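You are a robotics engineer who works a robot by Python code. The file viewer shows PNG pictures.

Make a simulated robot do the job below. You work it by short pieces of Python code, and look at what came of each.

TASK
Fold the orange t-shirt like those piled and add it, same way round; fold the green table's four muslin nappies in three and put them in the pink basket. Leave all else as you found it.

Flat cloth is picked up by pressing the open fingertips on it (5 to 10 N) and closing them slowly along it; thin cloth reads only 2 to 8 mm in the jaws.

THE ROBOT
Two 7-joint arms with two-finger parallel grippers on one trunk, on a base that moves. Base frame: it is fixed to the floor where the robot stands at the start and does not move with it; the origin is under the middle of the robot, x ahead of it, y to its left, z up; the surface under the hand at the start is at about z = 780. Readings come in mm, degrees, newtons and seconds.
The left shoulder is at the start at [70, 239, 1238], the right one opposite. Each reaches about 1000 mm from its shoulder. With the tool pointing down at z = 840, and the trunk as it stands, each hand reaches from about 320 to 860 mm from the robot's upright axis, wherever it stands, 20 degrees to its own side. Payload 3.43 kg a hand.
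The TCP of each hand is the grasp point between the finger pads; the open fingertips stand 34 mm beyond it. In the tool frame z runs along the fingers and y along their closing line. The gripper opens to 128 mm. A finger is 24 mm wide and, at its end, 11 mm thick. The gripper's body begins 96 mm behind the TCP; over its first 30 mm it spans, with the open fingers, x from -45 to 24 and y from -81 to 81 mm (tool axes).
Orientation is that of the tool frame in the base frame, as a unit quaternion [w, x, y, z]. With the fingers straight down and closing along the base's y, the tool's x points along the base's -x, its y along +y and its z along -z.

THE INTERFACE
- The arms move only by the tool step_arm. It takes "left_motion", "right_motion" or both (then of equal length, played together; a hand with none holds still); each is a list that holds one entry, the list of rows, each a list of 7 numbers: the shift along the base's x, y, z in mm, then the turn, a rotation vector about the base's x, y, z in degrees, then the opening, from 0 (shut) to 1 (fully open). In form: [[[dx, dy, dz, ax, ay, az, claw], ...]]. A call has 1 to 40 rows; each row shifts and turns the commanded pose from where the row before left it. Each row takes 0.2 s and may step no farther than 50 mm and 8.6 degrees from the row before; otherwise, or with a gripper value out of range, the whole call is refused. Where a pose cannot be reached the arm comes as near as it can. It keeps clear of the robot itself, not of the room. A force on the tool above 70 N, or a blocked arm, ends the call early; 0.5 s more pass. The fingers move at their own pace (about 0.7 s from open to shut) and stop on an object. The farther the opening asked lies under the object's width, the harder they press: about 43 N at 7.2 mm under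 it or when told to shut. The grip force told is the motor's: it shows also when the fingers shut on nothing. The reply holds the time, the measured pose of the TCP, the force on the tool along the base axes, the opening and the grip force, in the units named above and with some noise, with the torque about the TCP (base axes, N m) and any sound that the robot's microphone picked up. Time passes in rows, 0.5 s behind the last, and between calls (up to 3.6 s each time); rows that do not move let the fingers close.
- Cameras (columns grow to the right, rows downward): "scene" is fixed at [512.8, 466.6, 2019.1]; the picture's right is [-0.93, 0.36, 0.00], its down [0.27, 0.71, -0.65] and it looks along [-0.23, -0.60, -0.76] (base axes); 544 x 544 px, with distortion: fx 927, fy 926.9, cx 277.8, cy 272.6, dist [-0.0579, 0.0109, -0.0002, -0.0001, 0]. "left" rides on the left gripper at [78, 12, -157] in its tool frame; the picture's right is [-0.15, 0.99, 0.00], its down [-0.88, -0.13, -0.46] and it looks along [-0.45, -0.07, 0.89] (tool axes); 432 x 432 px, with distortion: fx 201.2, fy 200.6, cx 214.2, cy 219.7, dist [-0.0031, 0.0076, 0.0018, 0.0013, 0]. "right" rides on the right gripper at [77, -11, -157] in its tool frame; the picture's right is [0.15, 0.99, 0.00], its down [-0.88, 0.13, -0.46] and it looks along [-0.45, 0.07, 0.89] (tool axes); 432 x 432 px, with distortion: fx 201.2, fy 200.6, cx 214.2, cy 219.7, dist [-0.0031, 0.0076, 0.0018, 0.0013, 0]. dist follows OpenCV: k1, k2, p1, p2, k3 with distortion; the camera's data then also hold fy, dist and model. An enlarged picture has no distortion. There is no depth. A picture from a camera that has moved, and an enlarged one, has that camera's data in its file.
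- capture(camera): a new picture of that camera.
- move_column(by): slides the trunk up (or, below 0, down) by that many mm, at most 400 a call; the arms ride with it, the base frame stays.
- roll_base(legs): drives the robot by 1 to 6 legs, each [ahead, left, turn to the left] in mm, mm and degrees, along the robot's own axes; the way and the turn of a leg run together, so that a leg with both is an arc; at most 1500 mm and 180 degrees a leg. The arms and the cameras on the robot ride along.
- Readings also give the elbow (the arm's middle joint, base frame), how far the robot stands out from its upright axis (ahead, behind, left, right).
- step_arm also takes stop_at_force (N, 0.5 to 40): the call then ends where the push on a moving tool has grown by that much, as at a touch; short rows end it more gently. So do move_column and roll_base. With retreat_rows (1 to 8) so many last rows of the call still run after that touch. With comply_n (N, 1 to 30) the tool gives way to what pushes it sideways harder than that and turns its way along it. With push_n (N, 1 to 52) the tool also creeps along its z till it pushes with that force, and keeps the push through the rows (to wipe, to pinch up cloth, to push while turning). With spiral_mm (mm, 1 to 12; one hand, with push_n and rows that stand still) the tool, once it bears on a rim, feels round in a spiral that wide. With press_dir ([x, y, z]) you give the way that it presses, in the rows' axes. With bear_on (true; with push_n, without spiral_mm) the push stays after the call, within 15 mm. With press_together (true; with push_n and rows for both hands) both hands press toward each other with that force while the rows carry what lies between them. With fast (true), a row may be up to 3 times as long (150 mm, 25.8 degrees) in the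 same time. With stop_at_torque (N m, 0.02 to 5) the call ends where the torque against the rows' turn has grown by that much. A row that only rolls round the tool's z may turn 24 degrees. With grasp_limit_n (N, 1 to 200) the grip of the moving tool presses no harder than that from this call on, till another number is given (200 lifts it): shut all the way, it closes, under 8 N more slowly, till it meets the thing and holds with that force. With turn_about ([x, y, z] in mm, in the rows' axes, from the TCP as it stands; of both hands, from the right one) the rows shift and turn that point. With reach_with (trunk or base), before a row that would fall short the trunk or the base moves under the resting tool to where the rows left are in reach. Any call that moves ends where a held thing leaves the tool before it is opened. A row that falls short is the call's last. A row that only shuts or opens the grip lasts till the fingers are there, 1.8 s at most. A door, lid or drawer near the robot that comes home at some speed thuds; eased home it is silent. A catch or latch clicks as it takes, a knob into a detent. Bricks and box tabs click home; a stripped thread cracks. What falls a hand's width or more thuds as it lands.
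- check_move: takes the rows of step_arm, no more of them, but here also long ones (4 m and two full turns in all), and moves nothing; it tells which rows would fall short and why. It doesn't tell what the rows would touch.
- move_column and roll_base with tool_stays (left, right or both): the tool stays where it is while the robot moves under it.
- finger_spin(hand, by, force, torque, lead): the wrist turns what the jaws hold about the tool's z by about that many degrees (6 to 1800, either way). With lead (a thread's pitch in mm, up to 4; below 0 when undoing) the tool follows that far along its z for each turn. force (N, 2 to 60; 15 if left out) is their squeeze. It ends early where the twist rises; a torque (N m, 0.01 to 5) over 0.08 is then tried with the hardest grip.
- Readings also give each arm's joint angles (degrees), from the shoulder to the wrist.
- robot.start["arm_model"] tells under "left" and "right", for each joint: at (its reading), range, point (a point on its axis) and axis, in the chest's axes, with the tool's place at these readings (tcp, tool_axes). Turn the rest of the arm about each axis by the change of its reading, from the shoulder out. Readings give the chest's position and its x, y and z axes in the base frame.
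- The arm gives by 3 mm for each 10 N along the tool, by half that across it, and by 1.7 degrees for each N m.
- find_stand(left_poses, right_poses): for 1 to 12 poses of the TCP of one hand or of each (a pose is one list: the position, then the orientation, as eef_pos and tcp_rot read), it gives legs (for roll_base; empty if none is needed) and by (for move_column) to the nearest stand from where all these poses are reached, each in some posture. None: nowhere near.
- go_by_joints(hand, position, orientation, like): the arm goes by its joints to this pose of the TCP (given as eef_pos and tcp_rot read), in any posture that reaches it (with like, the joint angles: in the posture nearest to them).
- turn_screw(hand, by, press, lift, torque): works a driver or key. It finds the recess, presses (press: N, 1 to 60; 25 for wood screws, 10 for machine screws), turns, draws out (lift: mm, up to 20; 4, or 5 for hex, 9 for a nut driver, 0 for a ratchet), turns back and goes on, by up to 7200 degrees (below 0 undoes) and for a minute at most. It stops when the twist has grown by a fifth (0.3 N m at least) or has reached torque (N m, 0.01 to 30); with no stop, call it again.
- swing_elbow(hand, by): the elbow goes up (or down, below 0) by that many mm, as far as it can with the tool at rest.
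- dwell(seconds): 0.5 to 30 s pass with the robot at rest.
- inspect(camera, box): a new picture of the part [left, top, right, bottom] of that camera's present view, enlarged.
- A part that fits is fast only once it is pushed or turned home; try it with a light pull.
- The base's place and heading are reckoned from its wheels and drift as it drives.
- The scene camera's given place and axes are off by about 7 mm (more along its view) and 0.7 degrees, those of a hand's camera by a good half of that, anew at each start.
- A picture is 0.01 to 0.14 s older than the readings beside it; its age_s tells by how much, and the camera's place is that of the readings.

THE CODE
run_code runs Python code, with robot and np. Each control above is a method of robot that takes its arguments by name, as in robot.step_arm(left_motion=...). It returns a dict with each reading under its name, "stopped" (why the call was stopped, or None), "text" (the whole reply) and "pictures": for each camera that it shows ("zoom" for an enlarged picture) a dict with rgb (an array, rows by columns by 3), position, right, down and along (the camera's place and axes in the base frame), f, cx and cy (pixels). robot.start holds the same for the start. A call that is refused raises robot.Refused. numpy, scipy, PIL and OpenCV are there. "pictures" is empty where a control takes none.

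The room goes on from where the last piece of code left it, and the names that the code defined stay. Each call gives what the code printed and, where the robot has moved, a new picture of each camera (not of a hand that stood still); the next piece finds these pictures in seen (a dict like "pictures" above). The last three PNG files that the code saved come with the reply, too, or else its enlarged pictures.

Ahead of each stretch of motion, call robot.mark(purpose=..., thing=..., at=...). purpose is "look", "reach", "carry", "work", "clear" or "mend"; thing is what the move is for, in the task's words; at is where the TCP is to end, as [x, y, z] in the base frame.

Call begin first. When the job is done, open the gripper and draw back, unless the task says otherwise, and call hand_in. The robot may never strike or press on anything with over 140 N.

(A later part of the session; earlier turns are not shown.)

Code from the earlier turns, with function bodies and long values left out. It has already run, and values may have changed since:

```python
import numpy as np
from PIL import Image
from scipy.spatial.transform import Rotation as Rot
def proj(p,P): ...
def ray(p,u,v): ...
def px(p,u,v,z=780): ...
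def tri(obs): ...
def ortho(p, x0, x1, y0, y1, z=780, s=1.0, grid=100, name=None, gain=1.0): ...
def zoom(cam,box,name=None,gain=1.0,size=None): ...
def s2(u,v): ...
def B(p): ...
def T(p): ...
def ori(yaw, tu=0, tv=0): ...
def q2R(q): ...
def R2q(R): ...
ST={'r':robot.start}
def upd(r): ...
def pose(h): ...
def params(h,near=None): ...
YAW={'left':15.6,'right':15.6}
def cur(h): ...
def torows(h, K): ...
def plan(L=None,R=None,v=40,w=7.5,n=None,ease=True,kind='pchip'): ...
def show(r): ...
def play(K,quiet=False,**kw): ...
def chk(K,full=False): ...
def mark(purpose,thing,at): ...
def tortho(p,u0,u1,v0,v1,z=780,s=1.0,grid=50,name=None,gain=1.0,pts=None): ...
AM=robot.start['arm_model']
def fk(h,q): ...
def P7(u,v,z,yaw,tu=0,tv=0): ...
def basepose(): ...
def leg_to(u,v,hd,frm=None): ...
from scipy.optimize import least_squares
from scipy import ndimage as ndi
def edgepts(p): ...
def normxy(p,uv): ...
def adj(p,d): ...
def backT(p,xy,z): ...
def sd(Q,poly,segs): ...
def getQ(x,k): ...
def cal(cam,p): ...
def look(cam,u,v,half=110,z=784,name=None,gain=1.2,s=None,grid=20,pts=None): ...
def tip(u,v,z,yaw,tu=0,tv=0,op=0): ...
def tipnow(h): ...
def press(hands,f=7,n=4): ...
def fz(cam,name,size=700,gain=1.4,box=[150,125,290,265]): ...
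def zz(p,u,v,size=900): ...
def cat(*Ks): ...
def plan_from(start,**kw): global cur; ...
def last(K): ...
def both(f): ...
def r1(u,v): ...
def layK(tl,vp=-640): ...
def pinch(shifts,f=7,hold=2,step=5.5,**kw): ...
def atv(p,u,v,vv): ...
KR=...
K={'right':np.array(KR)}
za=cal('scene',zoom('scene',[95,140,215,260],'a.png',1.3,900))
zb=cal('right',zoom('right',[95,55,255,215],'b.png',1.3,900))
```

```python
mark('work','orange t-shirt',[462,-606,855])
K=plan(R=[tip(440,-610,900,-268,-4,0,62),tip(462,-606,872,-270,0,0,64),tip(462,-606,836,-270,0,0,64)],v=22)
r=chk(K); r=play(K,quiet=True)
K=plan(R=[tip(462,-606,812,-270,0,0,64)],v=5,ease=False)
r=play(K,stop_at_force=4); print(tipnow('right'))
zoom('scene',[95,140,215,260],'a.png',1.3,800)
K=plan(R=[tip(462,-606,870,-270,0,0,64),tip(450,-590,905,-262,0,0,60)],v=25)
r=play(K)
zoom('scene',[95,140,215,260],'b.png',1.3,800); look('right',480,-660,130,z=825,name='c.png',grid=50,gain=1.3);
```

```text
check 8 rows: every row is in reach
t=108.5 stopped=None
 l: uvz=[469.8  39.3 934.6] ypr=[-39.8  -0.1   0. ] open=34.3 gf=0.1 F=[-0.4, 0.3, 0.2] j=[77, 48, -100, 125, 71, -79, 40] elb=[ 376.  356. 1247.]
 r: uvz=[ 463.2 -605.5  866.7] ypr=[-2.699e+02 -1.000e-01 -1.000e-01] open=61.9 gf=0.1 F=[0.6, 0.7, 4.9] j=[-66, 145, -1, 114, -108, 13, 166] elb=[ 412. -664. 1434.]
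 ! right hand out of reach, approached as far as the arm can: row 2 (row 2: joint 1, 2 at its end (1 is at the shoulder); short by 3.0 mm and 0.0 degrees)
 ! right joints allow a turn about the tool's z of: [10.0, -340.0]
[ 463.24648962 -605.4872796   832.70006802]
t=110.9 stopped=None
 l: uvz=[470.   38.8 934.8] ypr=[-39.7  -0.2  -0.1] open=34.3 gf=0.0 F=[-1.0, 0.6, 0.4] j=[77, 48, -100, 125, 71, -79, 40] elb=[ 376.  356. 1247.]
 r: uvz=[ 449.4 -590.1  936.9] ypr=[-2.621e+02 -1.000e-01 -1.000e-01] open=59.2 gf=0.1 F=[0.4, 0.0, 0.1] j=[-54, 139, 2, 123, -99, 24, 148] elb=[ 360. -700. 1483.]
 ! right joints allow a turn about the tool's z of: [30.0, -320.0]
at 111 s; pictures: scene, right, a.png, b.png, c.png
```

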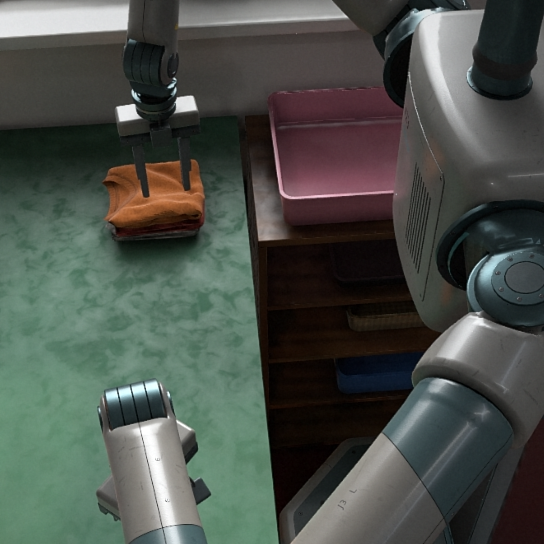

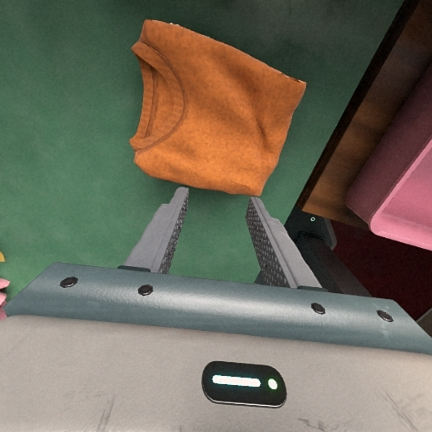

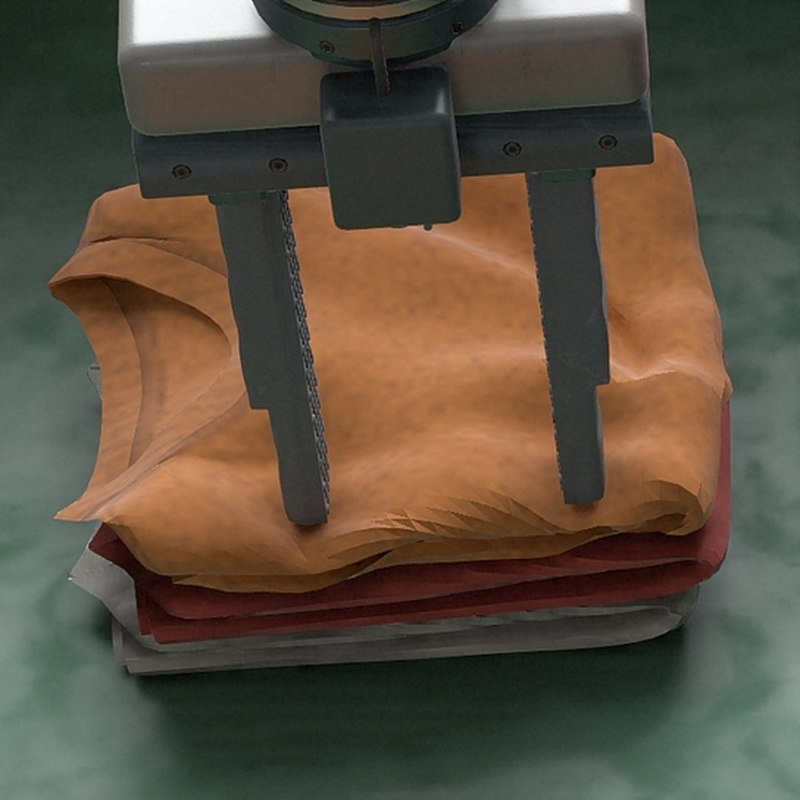

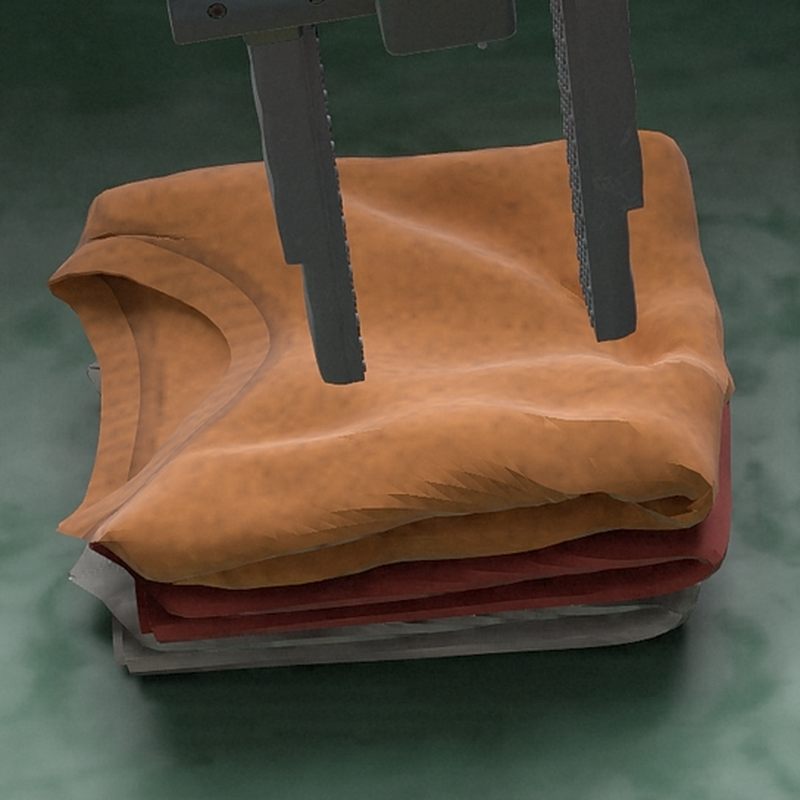

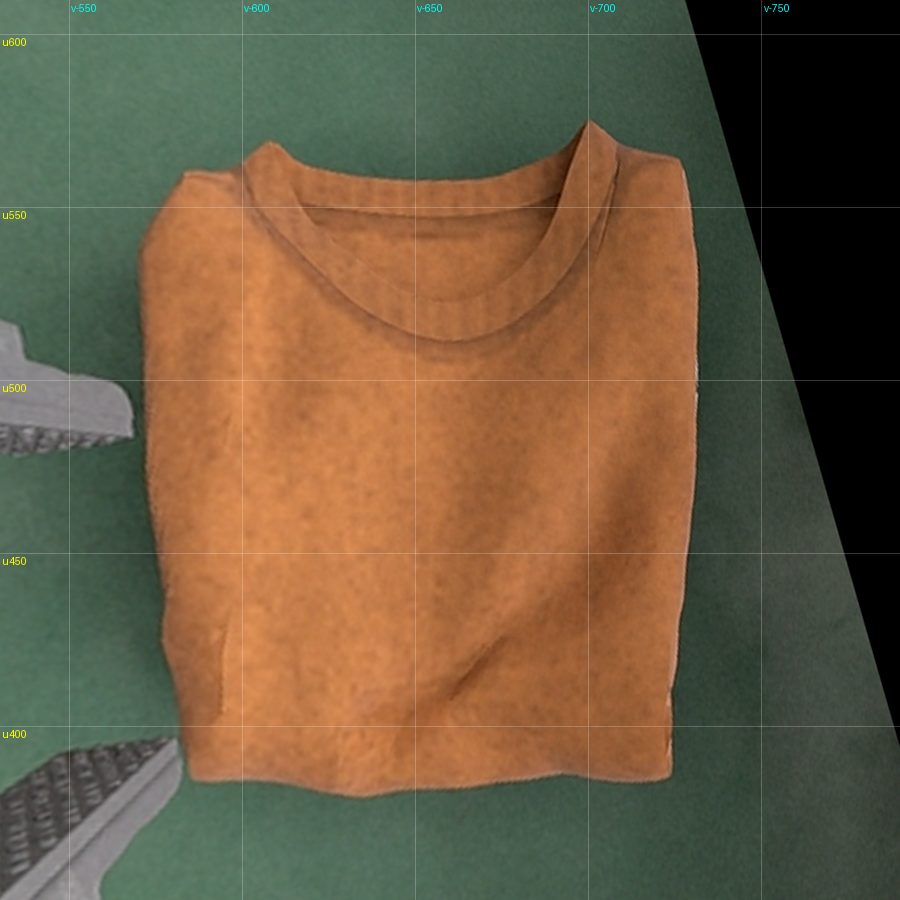

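```python
za=cal('scene',zoom('scene',[95,140,215,260],'a.png',1.3,800)); zb=cal('right',zoom('right',[125,10,315,200],'b.png',1.3,800))
def warp(p,u0,u1,v0,v1,z,s=1.0):
    return np.array(tortho(p,u0,u1,v0,v1,z=z,s=s,grid=0)).astype(float)
def sweep(pa,pb,box,zs,s=1.5,sig=6,hp=2.5):
    sc=[]
    for z in zs:
        A=warp(pa,*box,z,s).mean(2); Bb=warp(pb,*box,z,s).mean(2)
        A=ndi.gaussian_filter(A,0.8)-ndi.gaussian_filter(A,hp*s); Bb=ndi.gaussian_filter(Bb,0.8)-ndi.gaussian_filter(Bb,hp*s)
        g=lambda x:ndi.gaussian_filter(x,sig*s)
        sc.append(g(A*Bb)/np.sqrt(g(A*A)*g(Bb*Bb)+1e-6))
    sc=np.array(sc); return np.array(zs)[sc.argmax(0)],sc.max(0)
best=None
for du in np.arange(-6,7,1.5):
    q=dict(za); q['position']=za['position']+B([du,0,0])
    H,C=sweep(q,zb,(395,560,-725,-585),np.arange(810,876,2.),s=1.0)
    if best is None or C.mean()>best[0]: best=(C.mean(),du,H,C)
print(best[:2]); H,C=best[2:]
np.set_printoptions(linewidth=200,suppress=True)
print((H[8::15,6::14]).astype(int)); print(C[8::15,6::14].round(1))
```

```text
(np.float64(0.379210026637226), np.float64(-4.5))
[[840 824 830 826 824 824 826 838 840 842]
 [840 828 842 844 828 826 834 858 816 874]
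 [848 848 846 844 842 834 834 838 814 830]
 [868 828 846 846 844 842 838 836 834 818]
 [870 854 864 824 816 842 842 814 864 868]
 [858 858 852 826 816 810 852 870 846 846]
 [858 874 852 866 842 844 848 848 844 848]
 [856 860 850 838 814 842 846 844 850 848]
 [850 858 840 850 816 842 840 840 836 852]
 [812 856 852 822 830 830 826 868 836 812]
 [854 856 850 856 840 842 874 870 844 858]]
[[0.5 0.2 0.6 0.8 0.9 0.7 0.6 0.7 0.4 0.8]
 [0.4 0.2 0.3 0.5 0.6 0.7 0.6 0.5 0.5 0.3]
 [0.7 0.4 0.3 0.6 0.3 0.4 0.5 0.6 0.3 0.2]
 [0.5 0.4 0.5 0.4 0.3 0.4 0.4 0.2 0.2 0.3]
 [0.5 0.5 0.3 0.2 0.3 0.2 0.3 0.1 0.2 0.1]
 [0.4 0.2 0.2 0.1 0.2 0.2 0.2 0.3 0.4 0.4]
 [0.6 0.4 0.3 0.2 0.4 0.5 0.4 0.5 0.4 0.5]
 [0.7 0.3 0.2 0.2 0.1 0.4 0.5 0.3 0.5 0.7]
 [0.4 0.5 0.2 0.3 0.3 0.4 0.5 0.2 0.2 0.5]
 [0.6 0.5 0.3 0.3 0.2 0.3 0.1 0.2 0.2 0.2]
 [0.4 0.2 0.3 0.3 0.3 0.3 0.3 0.3 0.2 0.2]]
at 111 s; pictures: a.png, b.png
```

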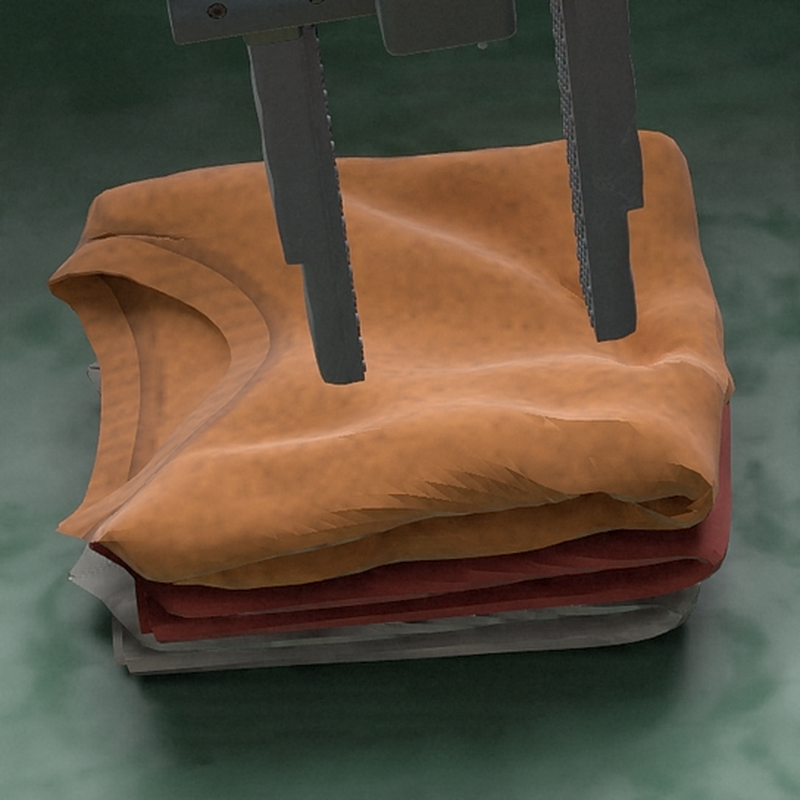

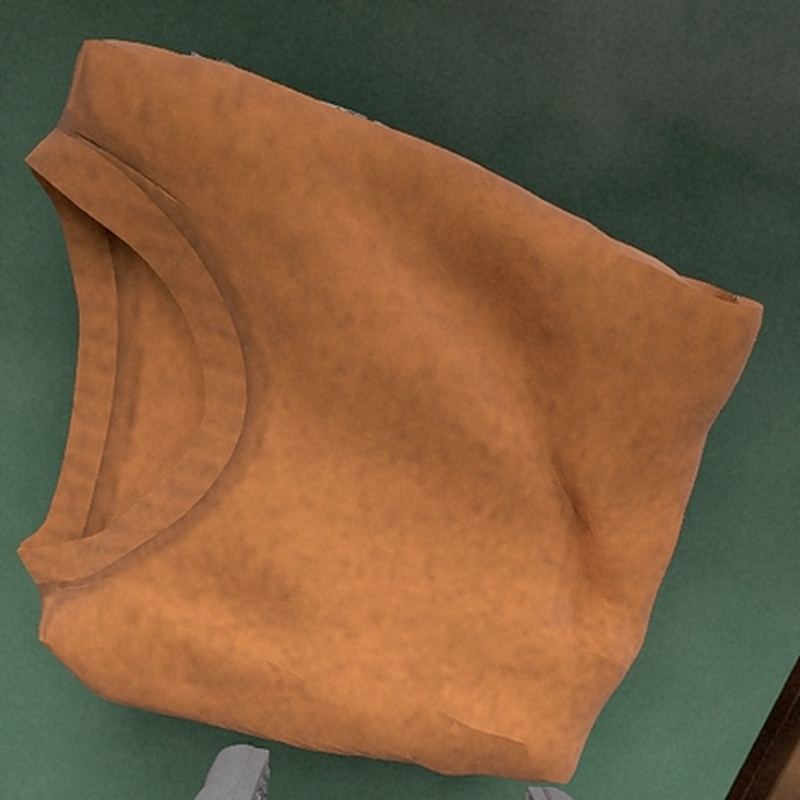

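```python
def chest():
    r=ST['r']; return np.array(r['chest position'],float),np.array(r['chest axes'],float).T
def fkT(h,q):
    c,A=chest(); p,R,pts=fk(h,q)
    return T(c+A@p),Rot.from_matrix(A)*R,T(c+pts@A.T)
def ik(h,k,q0,wq=0.02):
    lo,hi=np.array(AM[h]['range']).T; Rg=ori(*k[3:6]); q0=np.clip(np.array(q0,float),lo+1,hi-1)
    def res(q):
        p,R,_=fkT(h,q); return np.concatenate([p-np.array(k[:3]),np.degrees((R*Rg.inv()).as_rotvec())*3,wq*(q-q0)])
    s=least_squares(res,q0,bounds=(lo,hi)); return s.x,np.linalg.norm(s.fun[:6])
q0=np.array(ST['r']['right_joint angles']); print(fkT('right',q0)[0],cur('right'))
for tgt in ([700,-290,950,90,0,0],[620,-380,960,90,0,0]):
    q1,e=ik('right',tgt,[75,25,-92,75,75,-80,-30]); print(q1.round(),e)
    for s in np.linspace(0,1,11):
        p,R,pts=fkT('right',q0+(q1-q0)*s); print(round(s,1),'tcp',p.round(),'tip',(p+34*T(R.apply([0,0,1]))).round(),'elb',pts[3].round(),'wr',pts[5].round())
```

```text
[ 446.79908207 -588.13265905  939.53949392] [ 449.43871618 -590.07382622  936.9        -262.10360976   -0.06283362   -0.09583062   60.        ]
[ 78.  21. -90.  75.  80. -83. -36.] 0.0020114273734627053
0.0 tcp [ 447. -588.  940.] tip [ 447. -588.  906.] elb [ 360. -698. 1484.] wr [ 445. -588. 1176.]
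0.1 tcp [ 488. -638.  981.] tip [ 496. -632.  949.] elb [ 271. -761. 1493.] wr [ 432. -682. 1206.]
0.2 tcp [ 532. -696. 1017.] tip [ 550. -688.  990.] elb [ 189. -808. 1462.] wr [ 402. -754. 1205.]
0.3 tcp [ 564. -764. 1032.] tip [ 591. -759. 1011.] elb [ 130. -837. 1399.] wr [ 377. -797. 1172.]
0.4 tcp [ 584. -819. 1007.] tip [ 614. -821.  992.] elb [ 106. -847. 1316.] wr [ 375. -804. 1117.]
0.5 tcp [ 605. -831.  946.] tip [ 634. -839.  930.] elb [ 122. -836. 1233.] wr [ 405. -776. 1059.]
0.6 tcp [ 639. -780.  874.] tip [ 664. -789.  854.] elb [ 173. -806. 1165.] wr [ 464. -714. 1019.]
0.7 tcp [ 680. -672.  827.] tip [ 700. -678.  801.] elb [ 251. -759. 1126.] wr [ 539. -625. 1011.]
0.8 tcp [ 712. -533.  826.] tip [ 726. -535.  795.] elb [ 339. -697. 1126.] wr [ 613. -519. 1040.]
0.9 tcp [ 719. -398.  872.] tip [ 726. -397.  838.] elb [ 420. -623. 1164.] wr [ 670. -405. 1102.]
1.0 tcp [ 700. -290.  950.] tip [ 700. -290.  916.] elb [ 479. -542. 1233.] wr [ 700. -290. 1186.]
[ 77.  38. -91.  97.  79. -83. -30.] 0.003608004996997744
0.0 tcp [ 447. -588.  940.] tip [ 447. -588.  906.] elb [ 360. -698. 1484.] wr [ 445. -588. 1176.]
0.1 tcp [ 476. -622.  983.] tip [ 483. -615.  951.] elb [ 277. -754. 1500.] wr [ 428. -668. 1210.]
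0.2 tcp [ 516. -661. 1024.] tip [ 533. -651.  996.] elb [ 199. -798. 1481.] wr [ 398. -728. 1217.]
0.3 tcp [ 550. -713. 1051.] tip [ 576. -705. 1030.] elb [ 139. -828. 1433.] wr [ 373. -764. 1198.]
0.4 tcp [ 572. -763. 1047.] tip [ 602. -761. 1031.] elb [ 107. -844. 1366.] wr [ 365. -772. 1160.]
0.5 tcp [ 590. -784. 1008.] tip [ 620. -789.  992.] elb [ 109. -845. 1293.] wr [ 383. -753. 1117.]
0.6 tcp [ 611. -757.  950.] tip [ 638. -764.  931.] elb [ 144. -832. 1228.] wr [ 424. -708. 1086.]
0.7 tcp [ 636. -678.  902.] tip [ 658. -683.  877.] elb [ 205. -804. 1184.] wr [ 481. -641. 1076.]
0.8 tcp [ 651. -570.  886.] tip [ 667. -571.  856.] elb [ 282. -765. 1171.] wr [ 540. -560. 1094.]
0.9 tcp [ 646. -462.  908.] tip [ 654. -460.  875.] elb [ 360. -714. 1191.] wr [ 589. -470. 1136.]
1.0 tcp [ 620. -380.  960.] tip [ 620. -380.  926.] elb [ 428. -654. 1243.] wr [ 620. -380. 1196.]
at 111 s; pictures: none, as the robot has not moved
```

```python
tgt=[640,-370,975,90,0,0]
q1,e=ik('right',tgt,[77,36,-91,95,79,-83,-30])
mark('reach','pink muslin nappy',tgt)
p7=P7(*tgt)
r=upd(robot.go_by_joints(hand='right',position=p7[:3],orientation=p7[3:],like=[float(a) for a in q1])); YAW['right']=90
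show(r)
```

```text
t=118.5 stopped=None
 l: uvz=[470.   39.4 934.6] ypr=[-39.7  -0.1   0. ] open=34.3 gf=0.0 F=[-0.1, -0.1, 1.0] j=[77, 48, -100, 125, 71, -79, 40] elb=[ 376.  357. 1247.]
 r: uvz=[ 640.3 -369.6  974.9] ypr=[90.1 -0.1 -0.2] open=59.2 gf=0.0 F=[-0.1, 0.4, -0.7] j=[77, 36, -87, 95, 79, -86, -31] elb=[ 436. -642. 1243.]
at 119 s; pictures: scene, right
```

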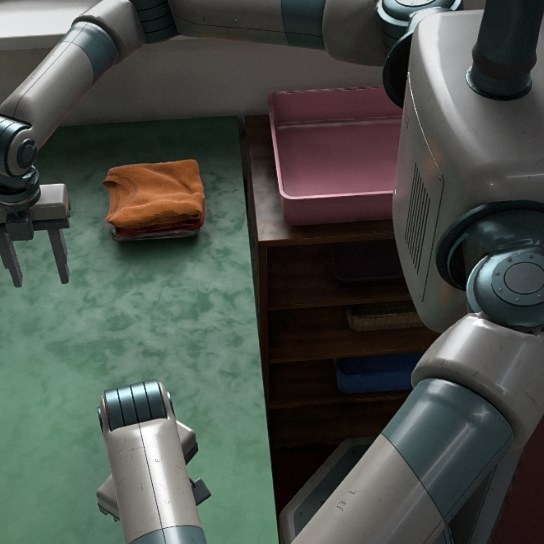

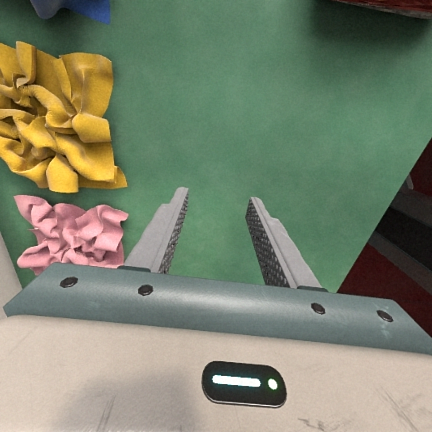

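```python
Pr_y=cal('right',seen['right'])
mark('reach','pink muslin nappy',[775,-255,890])
r=upd(robot.move_column(by=-80))
K=plan(L=[tip(640,-10,855,-68,-5,0,34),tip(780,-66,858,-90,-10,0,34)],R=[tip(715,-315,868,90,-5,0,44),tip(775,-256,858,90,-10,0,34)])
r=chk(K)
if 'every row' in r['text']:
    r=play(K)
    look('left',840,-100,100,z=785,name='a.png'); look('right',830,-230,100,z=785,name='b.png')
```

```text
check 10 rows: every row is in reach
t=123.8 stopped=None
 l: uvz=[774.8 -65.9 890.1] ypr=[-90.2 -10.   -0.3] open=34.3 gf=0.0 F=[0.4, 0.1, 0.5] j=[84, 18, -98, 67, 80, -73, -39] elb=[ 489.  164. 1192.]
 r: uvz=[ 769.8 -255.8  890.8] ypr=[90.  -9.8  0.2] open=33.3 gf=0.1 F=[-0.1, -0.4, 0.6] j=[79, 15, -87, 67, 72, -79, -37] elb=[ 491. -499. 1160.]
 ! left joints allow a turn about the tool's z of: [130.0, -210.0]
 ! right joints allow a turn about the tool's z of: [250.0, -130.0]
at 124 s; pictures: scene, right, left, a.png, b.png
```

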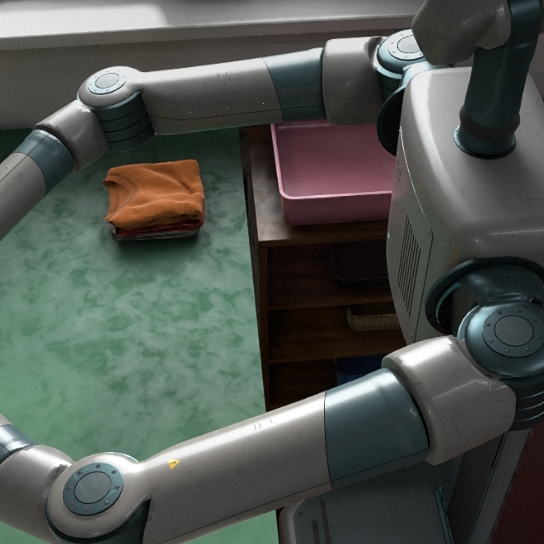

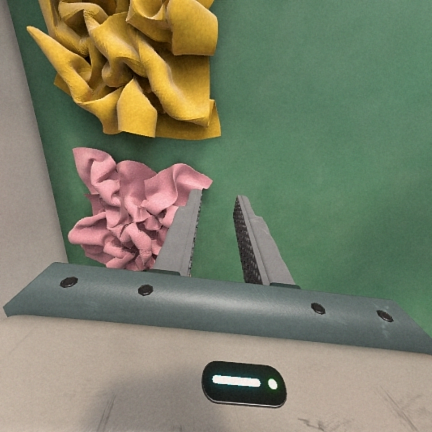

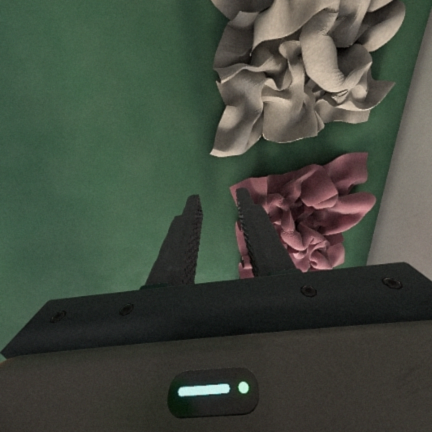

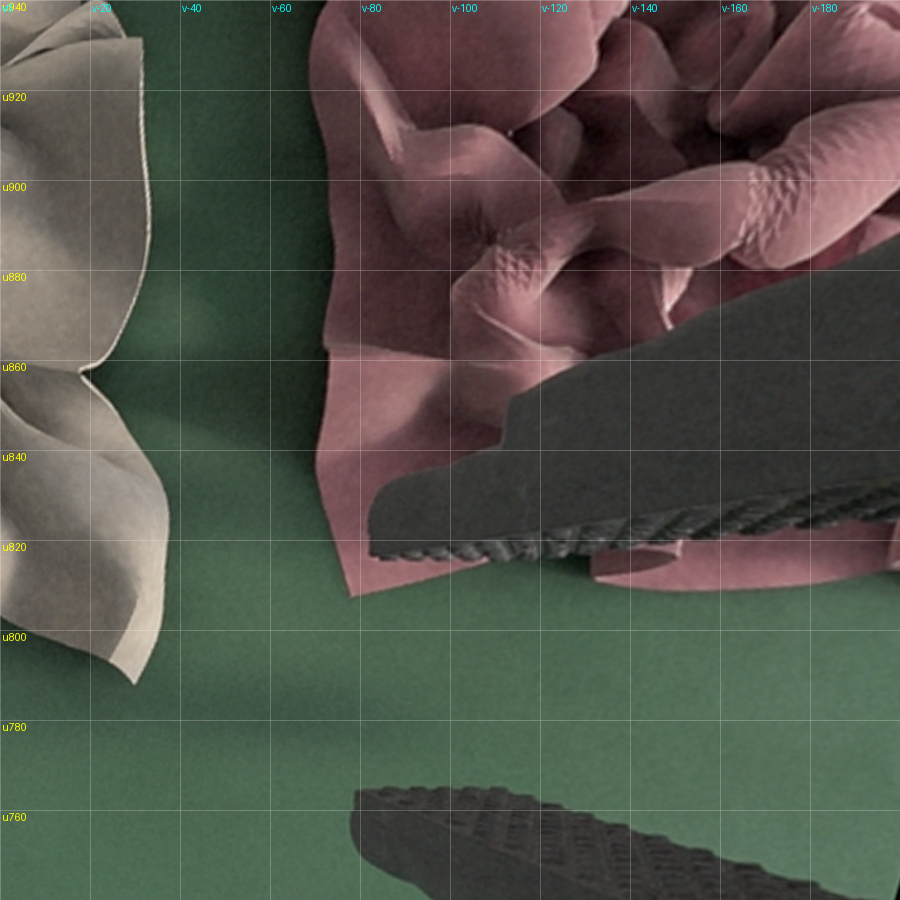

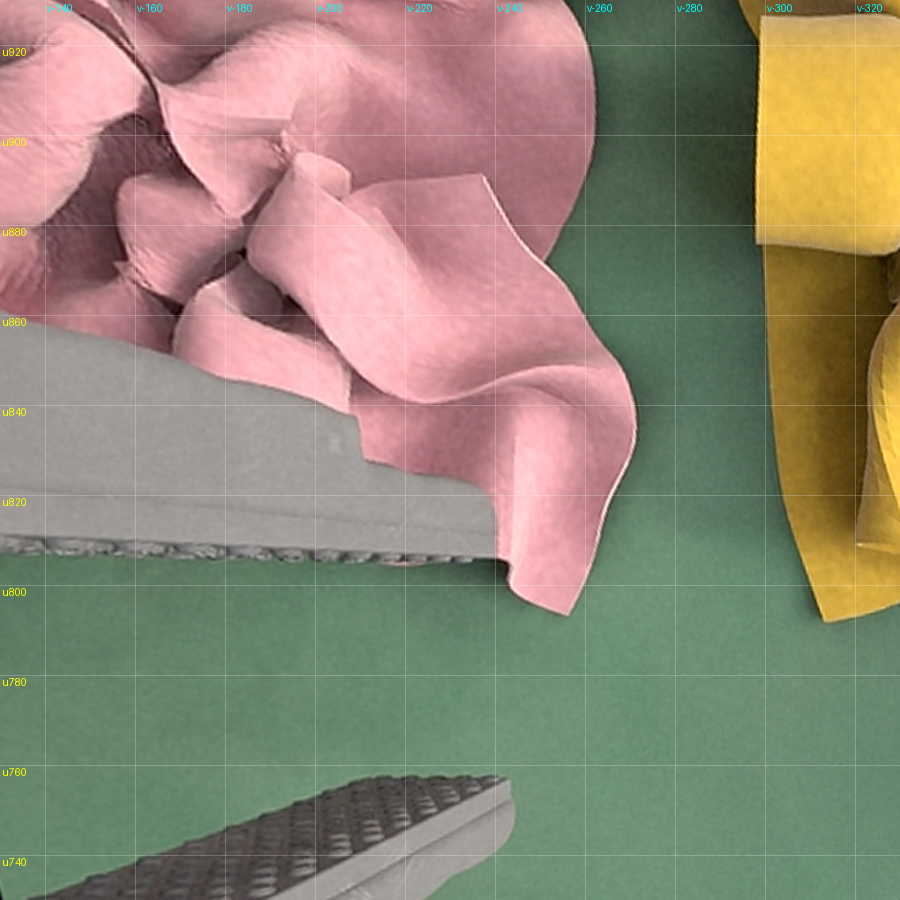

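```python
mark('reach','pink muslin nappy',[820,-90,815])
r=upd(robot.move_column(by=-135,tool_stays='both')); show(r); print(r['chest position'])
K=plan(L=[tip(812,-88,825,-80,-3,0,32),tip(820,-88,784,-78,0,0,32)],R=[tip(802,-266,812,86,-3,0,34),tip(806,-254,784,84,0,0,34)],v=20)
K2=plan_from(last(K),L=[tip(835,-85,783,-78)],R=[tip(823,-256,783,84)])
r=chk(cat(K,K2))
zoom('right',[150,140,230,220],'a.png',1.0,800);
```

```text
t=126.5 stopped=None
 l: uvz=[774.4 -65.4 890.9] ypr=[-90.2 -10.   -0.3] open=34.3 gf=0.1 F=[-0.6, 0.8, 2.0] j=[94, 19, -95, 70, 87, -82, -39] elb=[ 489.  173. 1133.]
 r: uvz=[ 769.5 -255.3  891.5] ypr=[90.  -9.8  0.2] open=33.3 gf=0.1 F=[0.3, -0.5, 0.4] j=[89, 16, -84, 70, 79, -89, -37] elb=[ 498. -506. 1102.]
[-37.1, -177.2, 1103.2]
check 8 rows: left hand would fall short: row 8 (row 8: the arm is stretched; short by 6.0 mm and 0.0 degrees; no clear posture reaches the last pose from here; it does with the base 100.0 mm ahead and 0.0 to the left; it does with the tool turned by [-2.0, -30.0, 0.0] degrees about the base axes; with reach_with the robot looks for a place from which the rows are in reach)
at 127 s; pictures: scene, a.png
```

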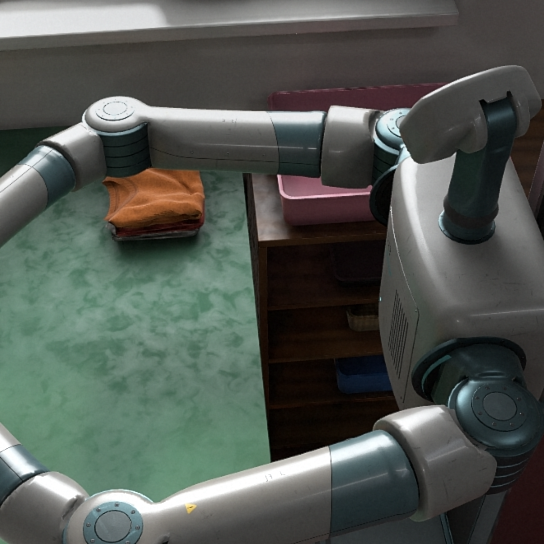

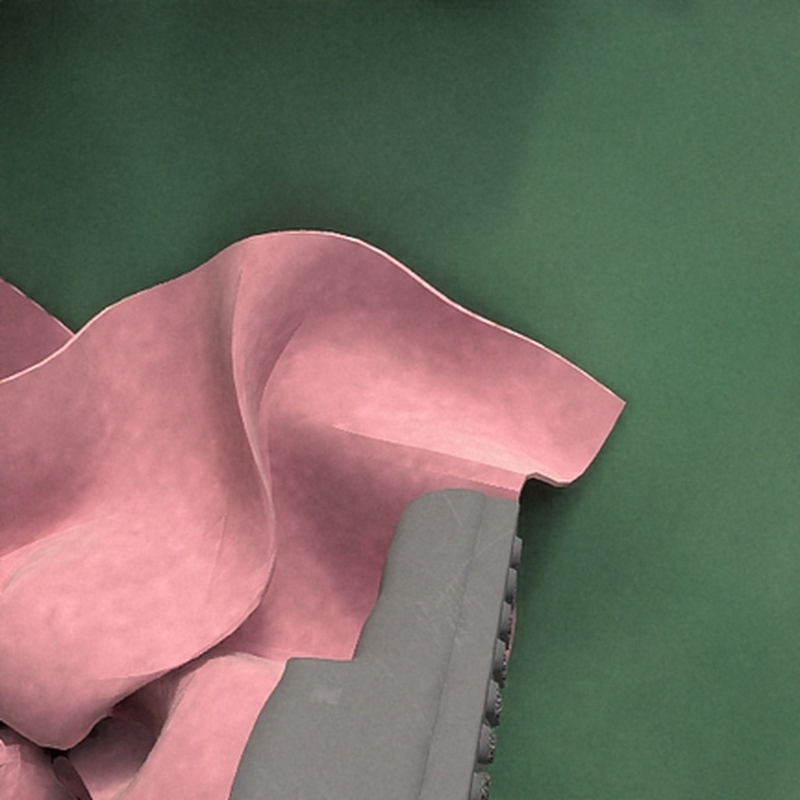

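```python
K=plan(L=[tip(812,-88,825,-80,-3,0,32),tip(818,-88,783.5,-77,0,0,32)],R=[tip(802,-265,812,85,-3,0,34),tip(805,-254,783.5,82,0,0,34)],v=20)
r=play(K,quiet=True)
r=play({h:np.array([cur(h)]*5) for h in ('left','right')},quiet=True,push_n=6)
print(tipnow('left'),tipnow('right'),r['left_force'],r['right_force'])
fz('left','a0.png',600); fz('right','b0.png',600)
mark('work','pink muslin nappy',[812,-255,815])
r=pinch({'left':(0,0),'right':(8,-1)},f=6); print(tipnow('left'),tipnow('right'))
fz('left','a1.png',600); fz('right','b1.png',600)
def mont(names,out,cols=2):
    ims=[Image.open(n) for n in names]; w=max(i.width for i in ims); h_=max(i.height for i in ims)
    M=Image.new('RGB',(w*cols,h_*int(np.ceil(len(ims)/cols))))
    for k,i in enumerate(ims): M.paste(i,((k%cols)*w,(k//cols)*h_))
    M.save(out)
    import os
    for n in names: os.remove(n)
mont(['a0.png','b0.png','a1.png','b1.png'],'m.png')
```

```text
[817.63530477 -88.58314309 781.00027194] [ 805.58733064 -254.90463125  780.60135879] [-1.8, 0.1, 6.9] [-0.4, -0.8, 7.0]
t=132.1 stopped=None
 l: uvz=[817.6 -88.1 815.1] ypr=[-77.   -0.2  -0. ] open=0.0 gf=11.3 F=[1.1, -0.1, 7.3] j=[87, 2, -92, 32, 90, -86, -48] elb=[ 503.   46. 1078.]
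 r: uvz=[ 812.8 -254.9  815. ] ypr=[82.1  0.1 -0.1] open=1.7 gf=15.1 F=[-3.3, 1.2, 5.8] j=[84, 2, -83, 33, 82, -89, -51] elb=[ 505. -402. 1066.]
 ! left joints allow a turn about the tool's z of: [120.0, -220.0]
 ! right joints allow a turn about the tool's z of: [220.0, -120.0]
[817.69661328 -88.05091882 781.10013597] [ 812.74149044 -254.86955078  781.00006805]
at 132 s; pictures: scene, right, left, m.png
```

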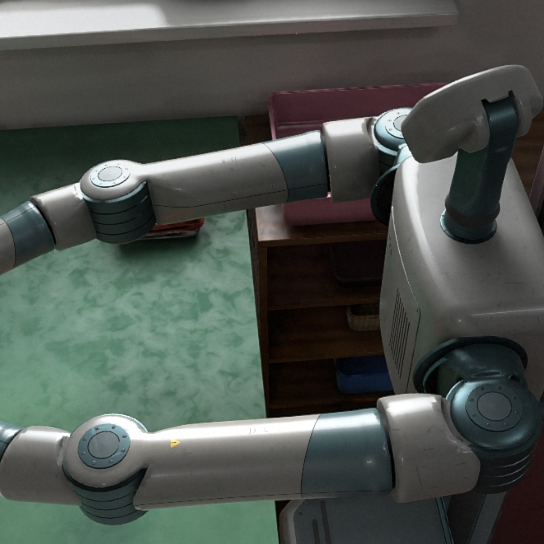

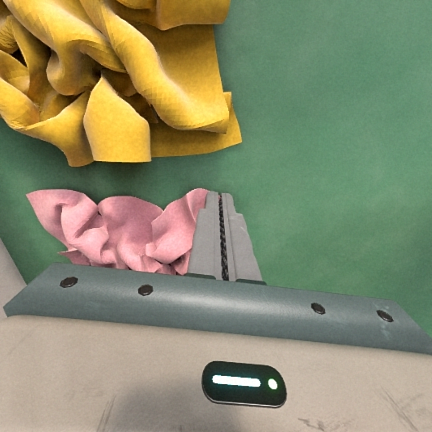

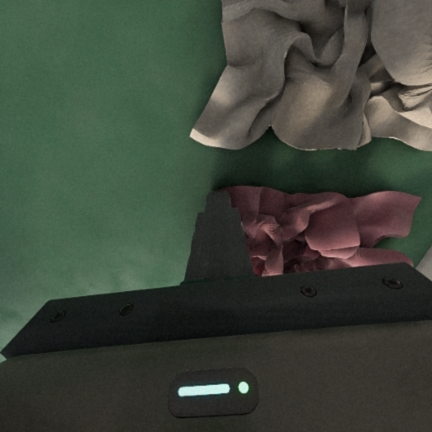

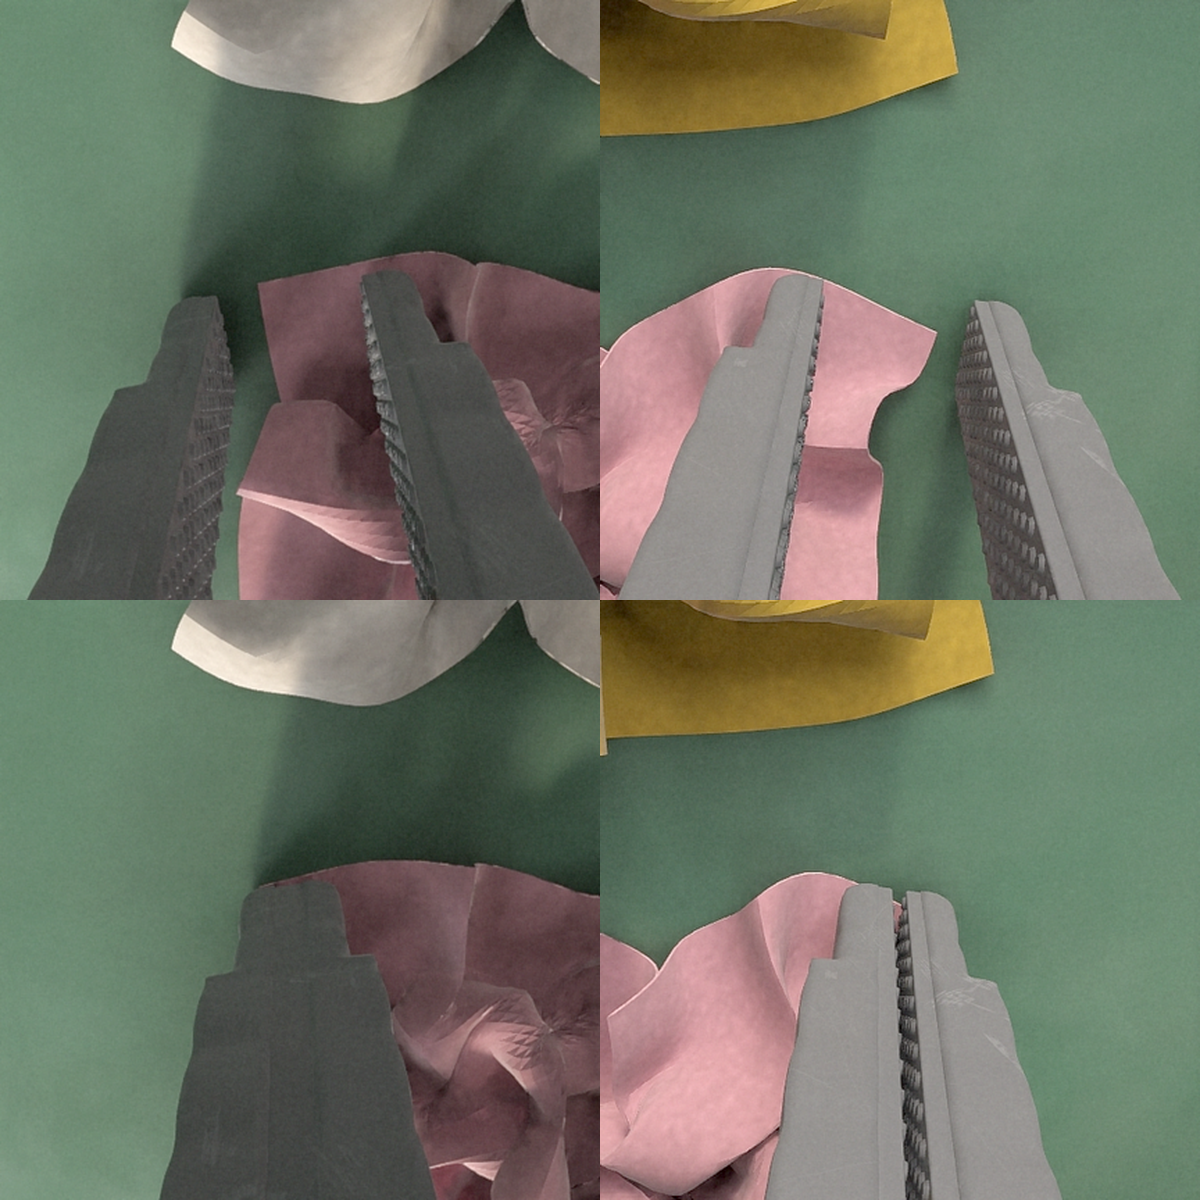

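```python
mark('mend','pink muslin nappy',[816,-88,828])
r=play({'left':np.array([tip(817.5,-88,789,-77,0,0,0),tip(817,-88,794,-77,0,0,0)])},quiet=True)
print(r['left_opening'])
fz('left','a0.png',600)
r=play({'left':np.array([tip(816,-88,794,-77,0,0,30)]*2)})
fz('left','a1.png',600)
mont(['a0.png','a1.png'],'m.png')
look('left',815,-90,50,z=782,name='a.png',grid=10,gain=1.5);
```

```text
0.0
t=134.2 stopped=None
 l: uvz=[816.4 -88.6 828.1] ypr=[-77.    0.3   0.5] open=29.9 gf=0.1 F=[0.5, 0.4, 0.0] j=[88, 3, -92, 33, 90, -87, -48] elb=[ 504.   50. 1085.]
 r: uvz=[ 813.2 -254.9  815. ] ypr=[82.1  0.1 -0.1] open=1.7 gf=15.0 F=[-3.6, 1.6, 6.1] j=[84, 2, -83, 34, 82, -89, -51] elb=[ 505. -402. 1066.]
 ! left joints allow a turn about the tool's z of: [120.0, -220.0]
at 134 s; pictures: scene, left, m.png, a.png
```

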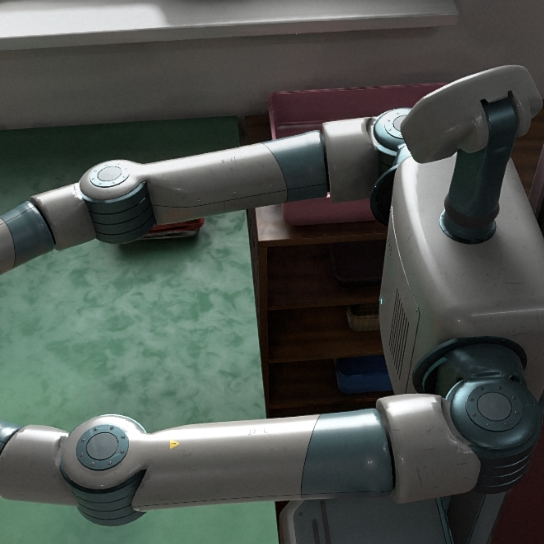

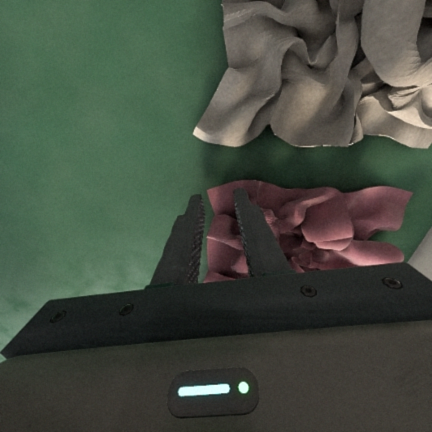

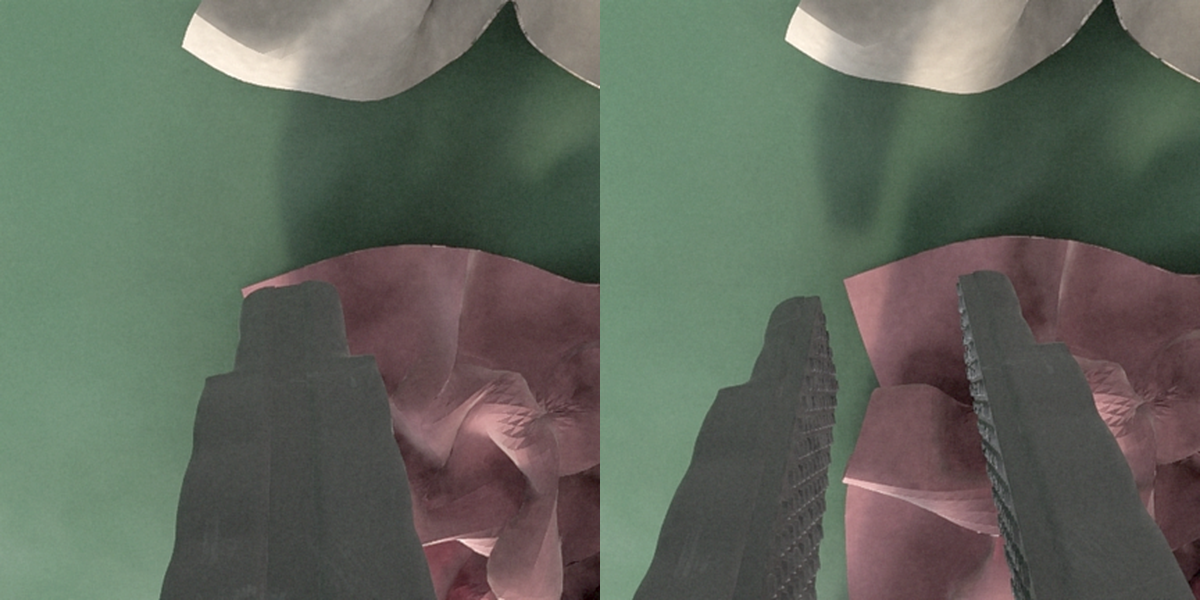

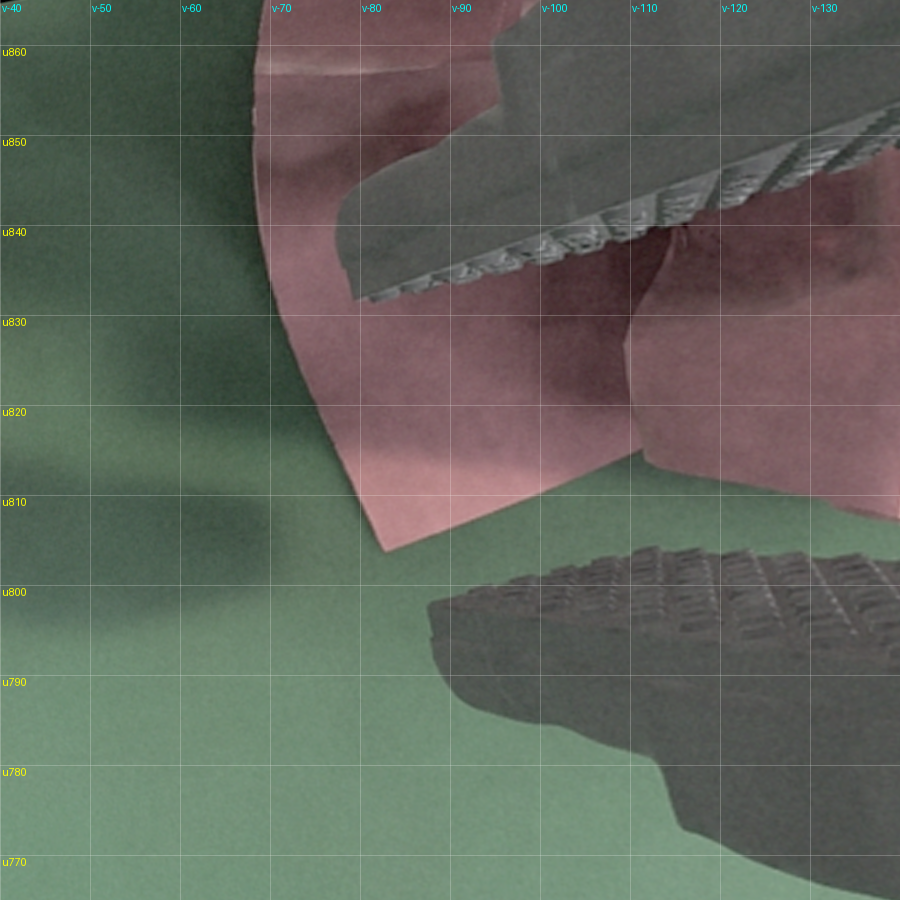

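```python
K=plan(L=[tip(829,-86,795,-72,-2,0,42),tip(833,-85,783,-70,-2,0,42)],v=10)
r=chk(K); r=play(K,quiet=True)
r=play({'left':np.array([cur('left')]*4)},quiet=True,push_n=7)
print(tipnow('left'),r['left_force'])
fz('left','a0.png',600)
r=pinch({'left':(-4,-1)},f=7); print(tipnow('left'))
fz('left','a1.png',600)
mont(['a0.png','a1.png'],'m.png')
```

```text
check 3 rows: every row is in reach
[833.76779289 -84.58904499 781.12563154] [0.7, -0.5, 6.7]
t=139.7 stopped=None
 l: uvz=[830.6 -85.  820.1] ypr=[-69.8  -3.1  -0.6] open=1.7 gf=42.9 F=[5.6, 0.1, 10.8] j=[87, 2, -92, 32, 88, -84, -41] elb=[ 504.   47. 1080.]
 r: uvz=[ 813.2 -254.8  815. ] ypr=[82.1  0.1 -0.1] open=1.7 gf=15.7 F=[-3.4, 0.7, 6.2] j=[84, 2, -83, 33, 82, -89, -51] elb=[ 504. -401. 1066.]
 ! left joints allow a turn about the tool's z of: [130.0, -210.0]
[832.50123249 -84.60506721 786.15252818]
at 140 s; pictures: scene, left, m.png
```

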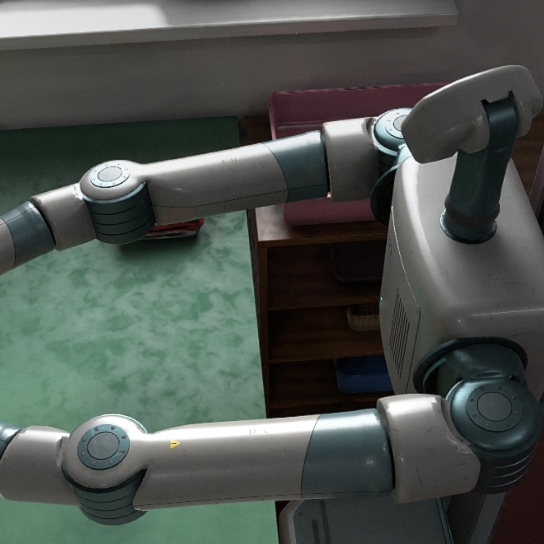

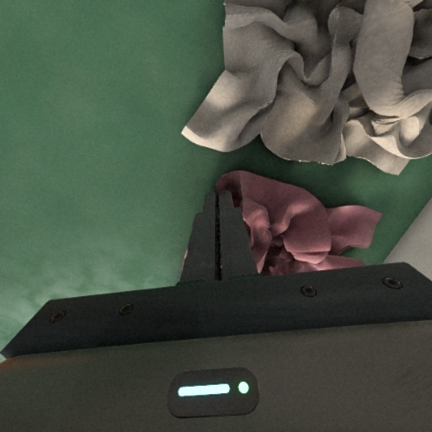

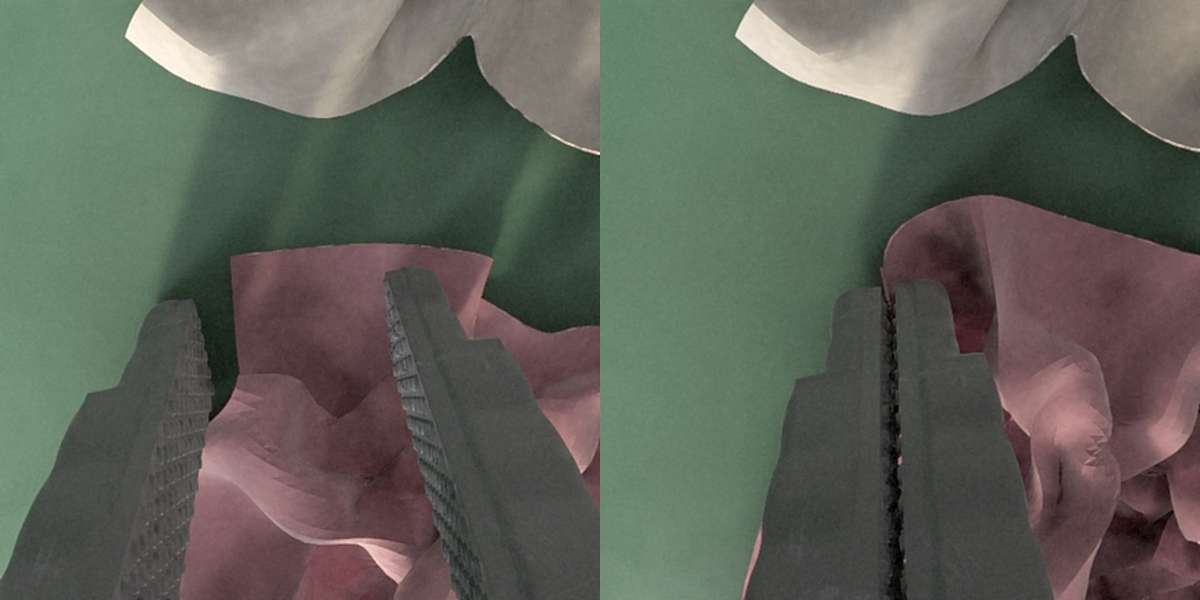

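```python
mark('work','pink muslin nappy',[690,-285,1150])
K=plan(L=[tip(800,-80,840,-80,-8),tip(700,-62,900,-90,-20)],R=[tip(790,-262,838,86,-8),tip(700,-288,900,90,-20)],v=28)
r=chk(K); r=play(K)
r=upd(robot.move_column(by=250)); show(r)
fz('left','a.png',800,box=[60,60,380,380]); fz('right','b.png',800,box=[60,60,380,380]);
```

```text
check 8 rows: every row is in reach
t=142.5 stopped=None
 l: uvz=[685.6 -62.4 927.6] ypr=[-90.1 -18.8  -0. ] open=1.7 gf=43.0 F=[-0.1, -0.9, 0.8] j=[97, 30, -91, 100, 78, -85, -19] elb=[ 460.  244. 1146.]
 r: uvz=[ 688.6 -288.8  929.3] ypr=[ 89.9 -20.   -0. ] open=1.7 gf=15.4 F=[0.8, -1.4, 0.5] j=[91, 29, -83, 100, 73, -91, -19] elb=[ 469. -596. 1111.]
 ! left joints allow a turn about the tool's z of: [150.0, -200.0]
 ! right joints allow a turn about the tool's z of: [200.0, -150.0]
t=146.1 stopped=None
 l: uvz=[ 686.1  -62.7 1176.7] ypr=[-90.2 -18.9  -0.1] open=1.7 gf=43.2 F=[0.1, -0.3, 0.8] j=[97, 30, -92, 100, 78, -84, -19] elb=[ 460.  244. 1399.]
 r: uvz=[ 688.8 -288.9 1178.4] ypr=[ 89.9 -20.   -0. ] open=1.7 gf=14.7 F=[0.2, -1.6, 0.3] j=[91, 29, -83, 101, 73, -91, -19] elb=[ 469. -597. 1362.]
at 147 s; pictures: scene, right, left, a.png, b.png
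```

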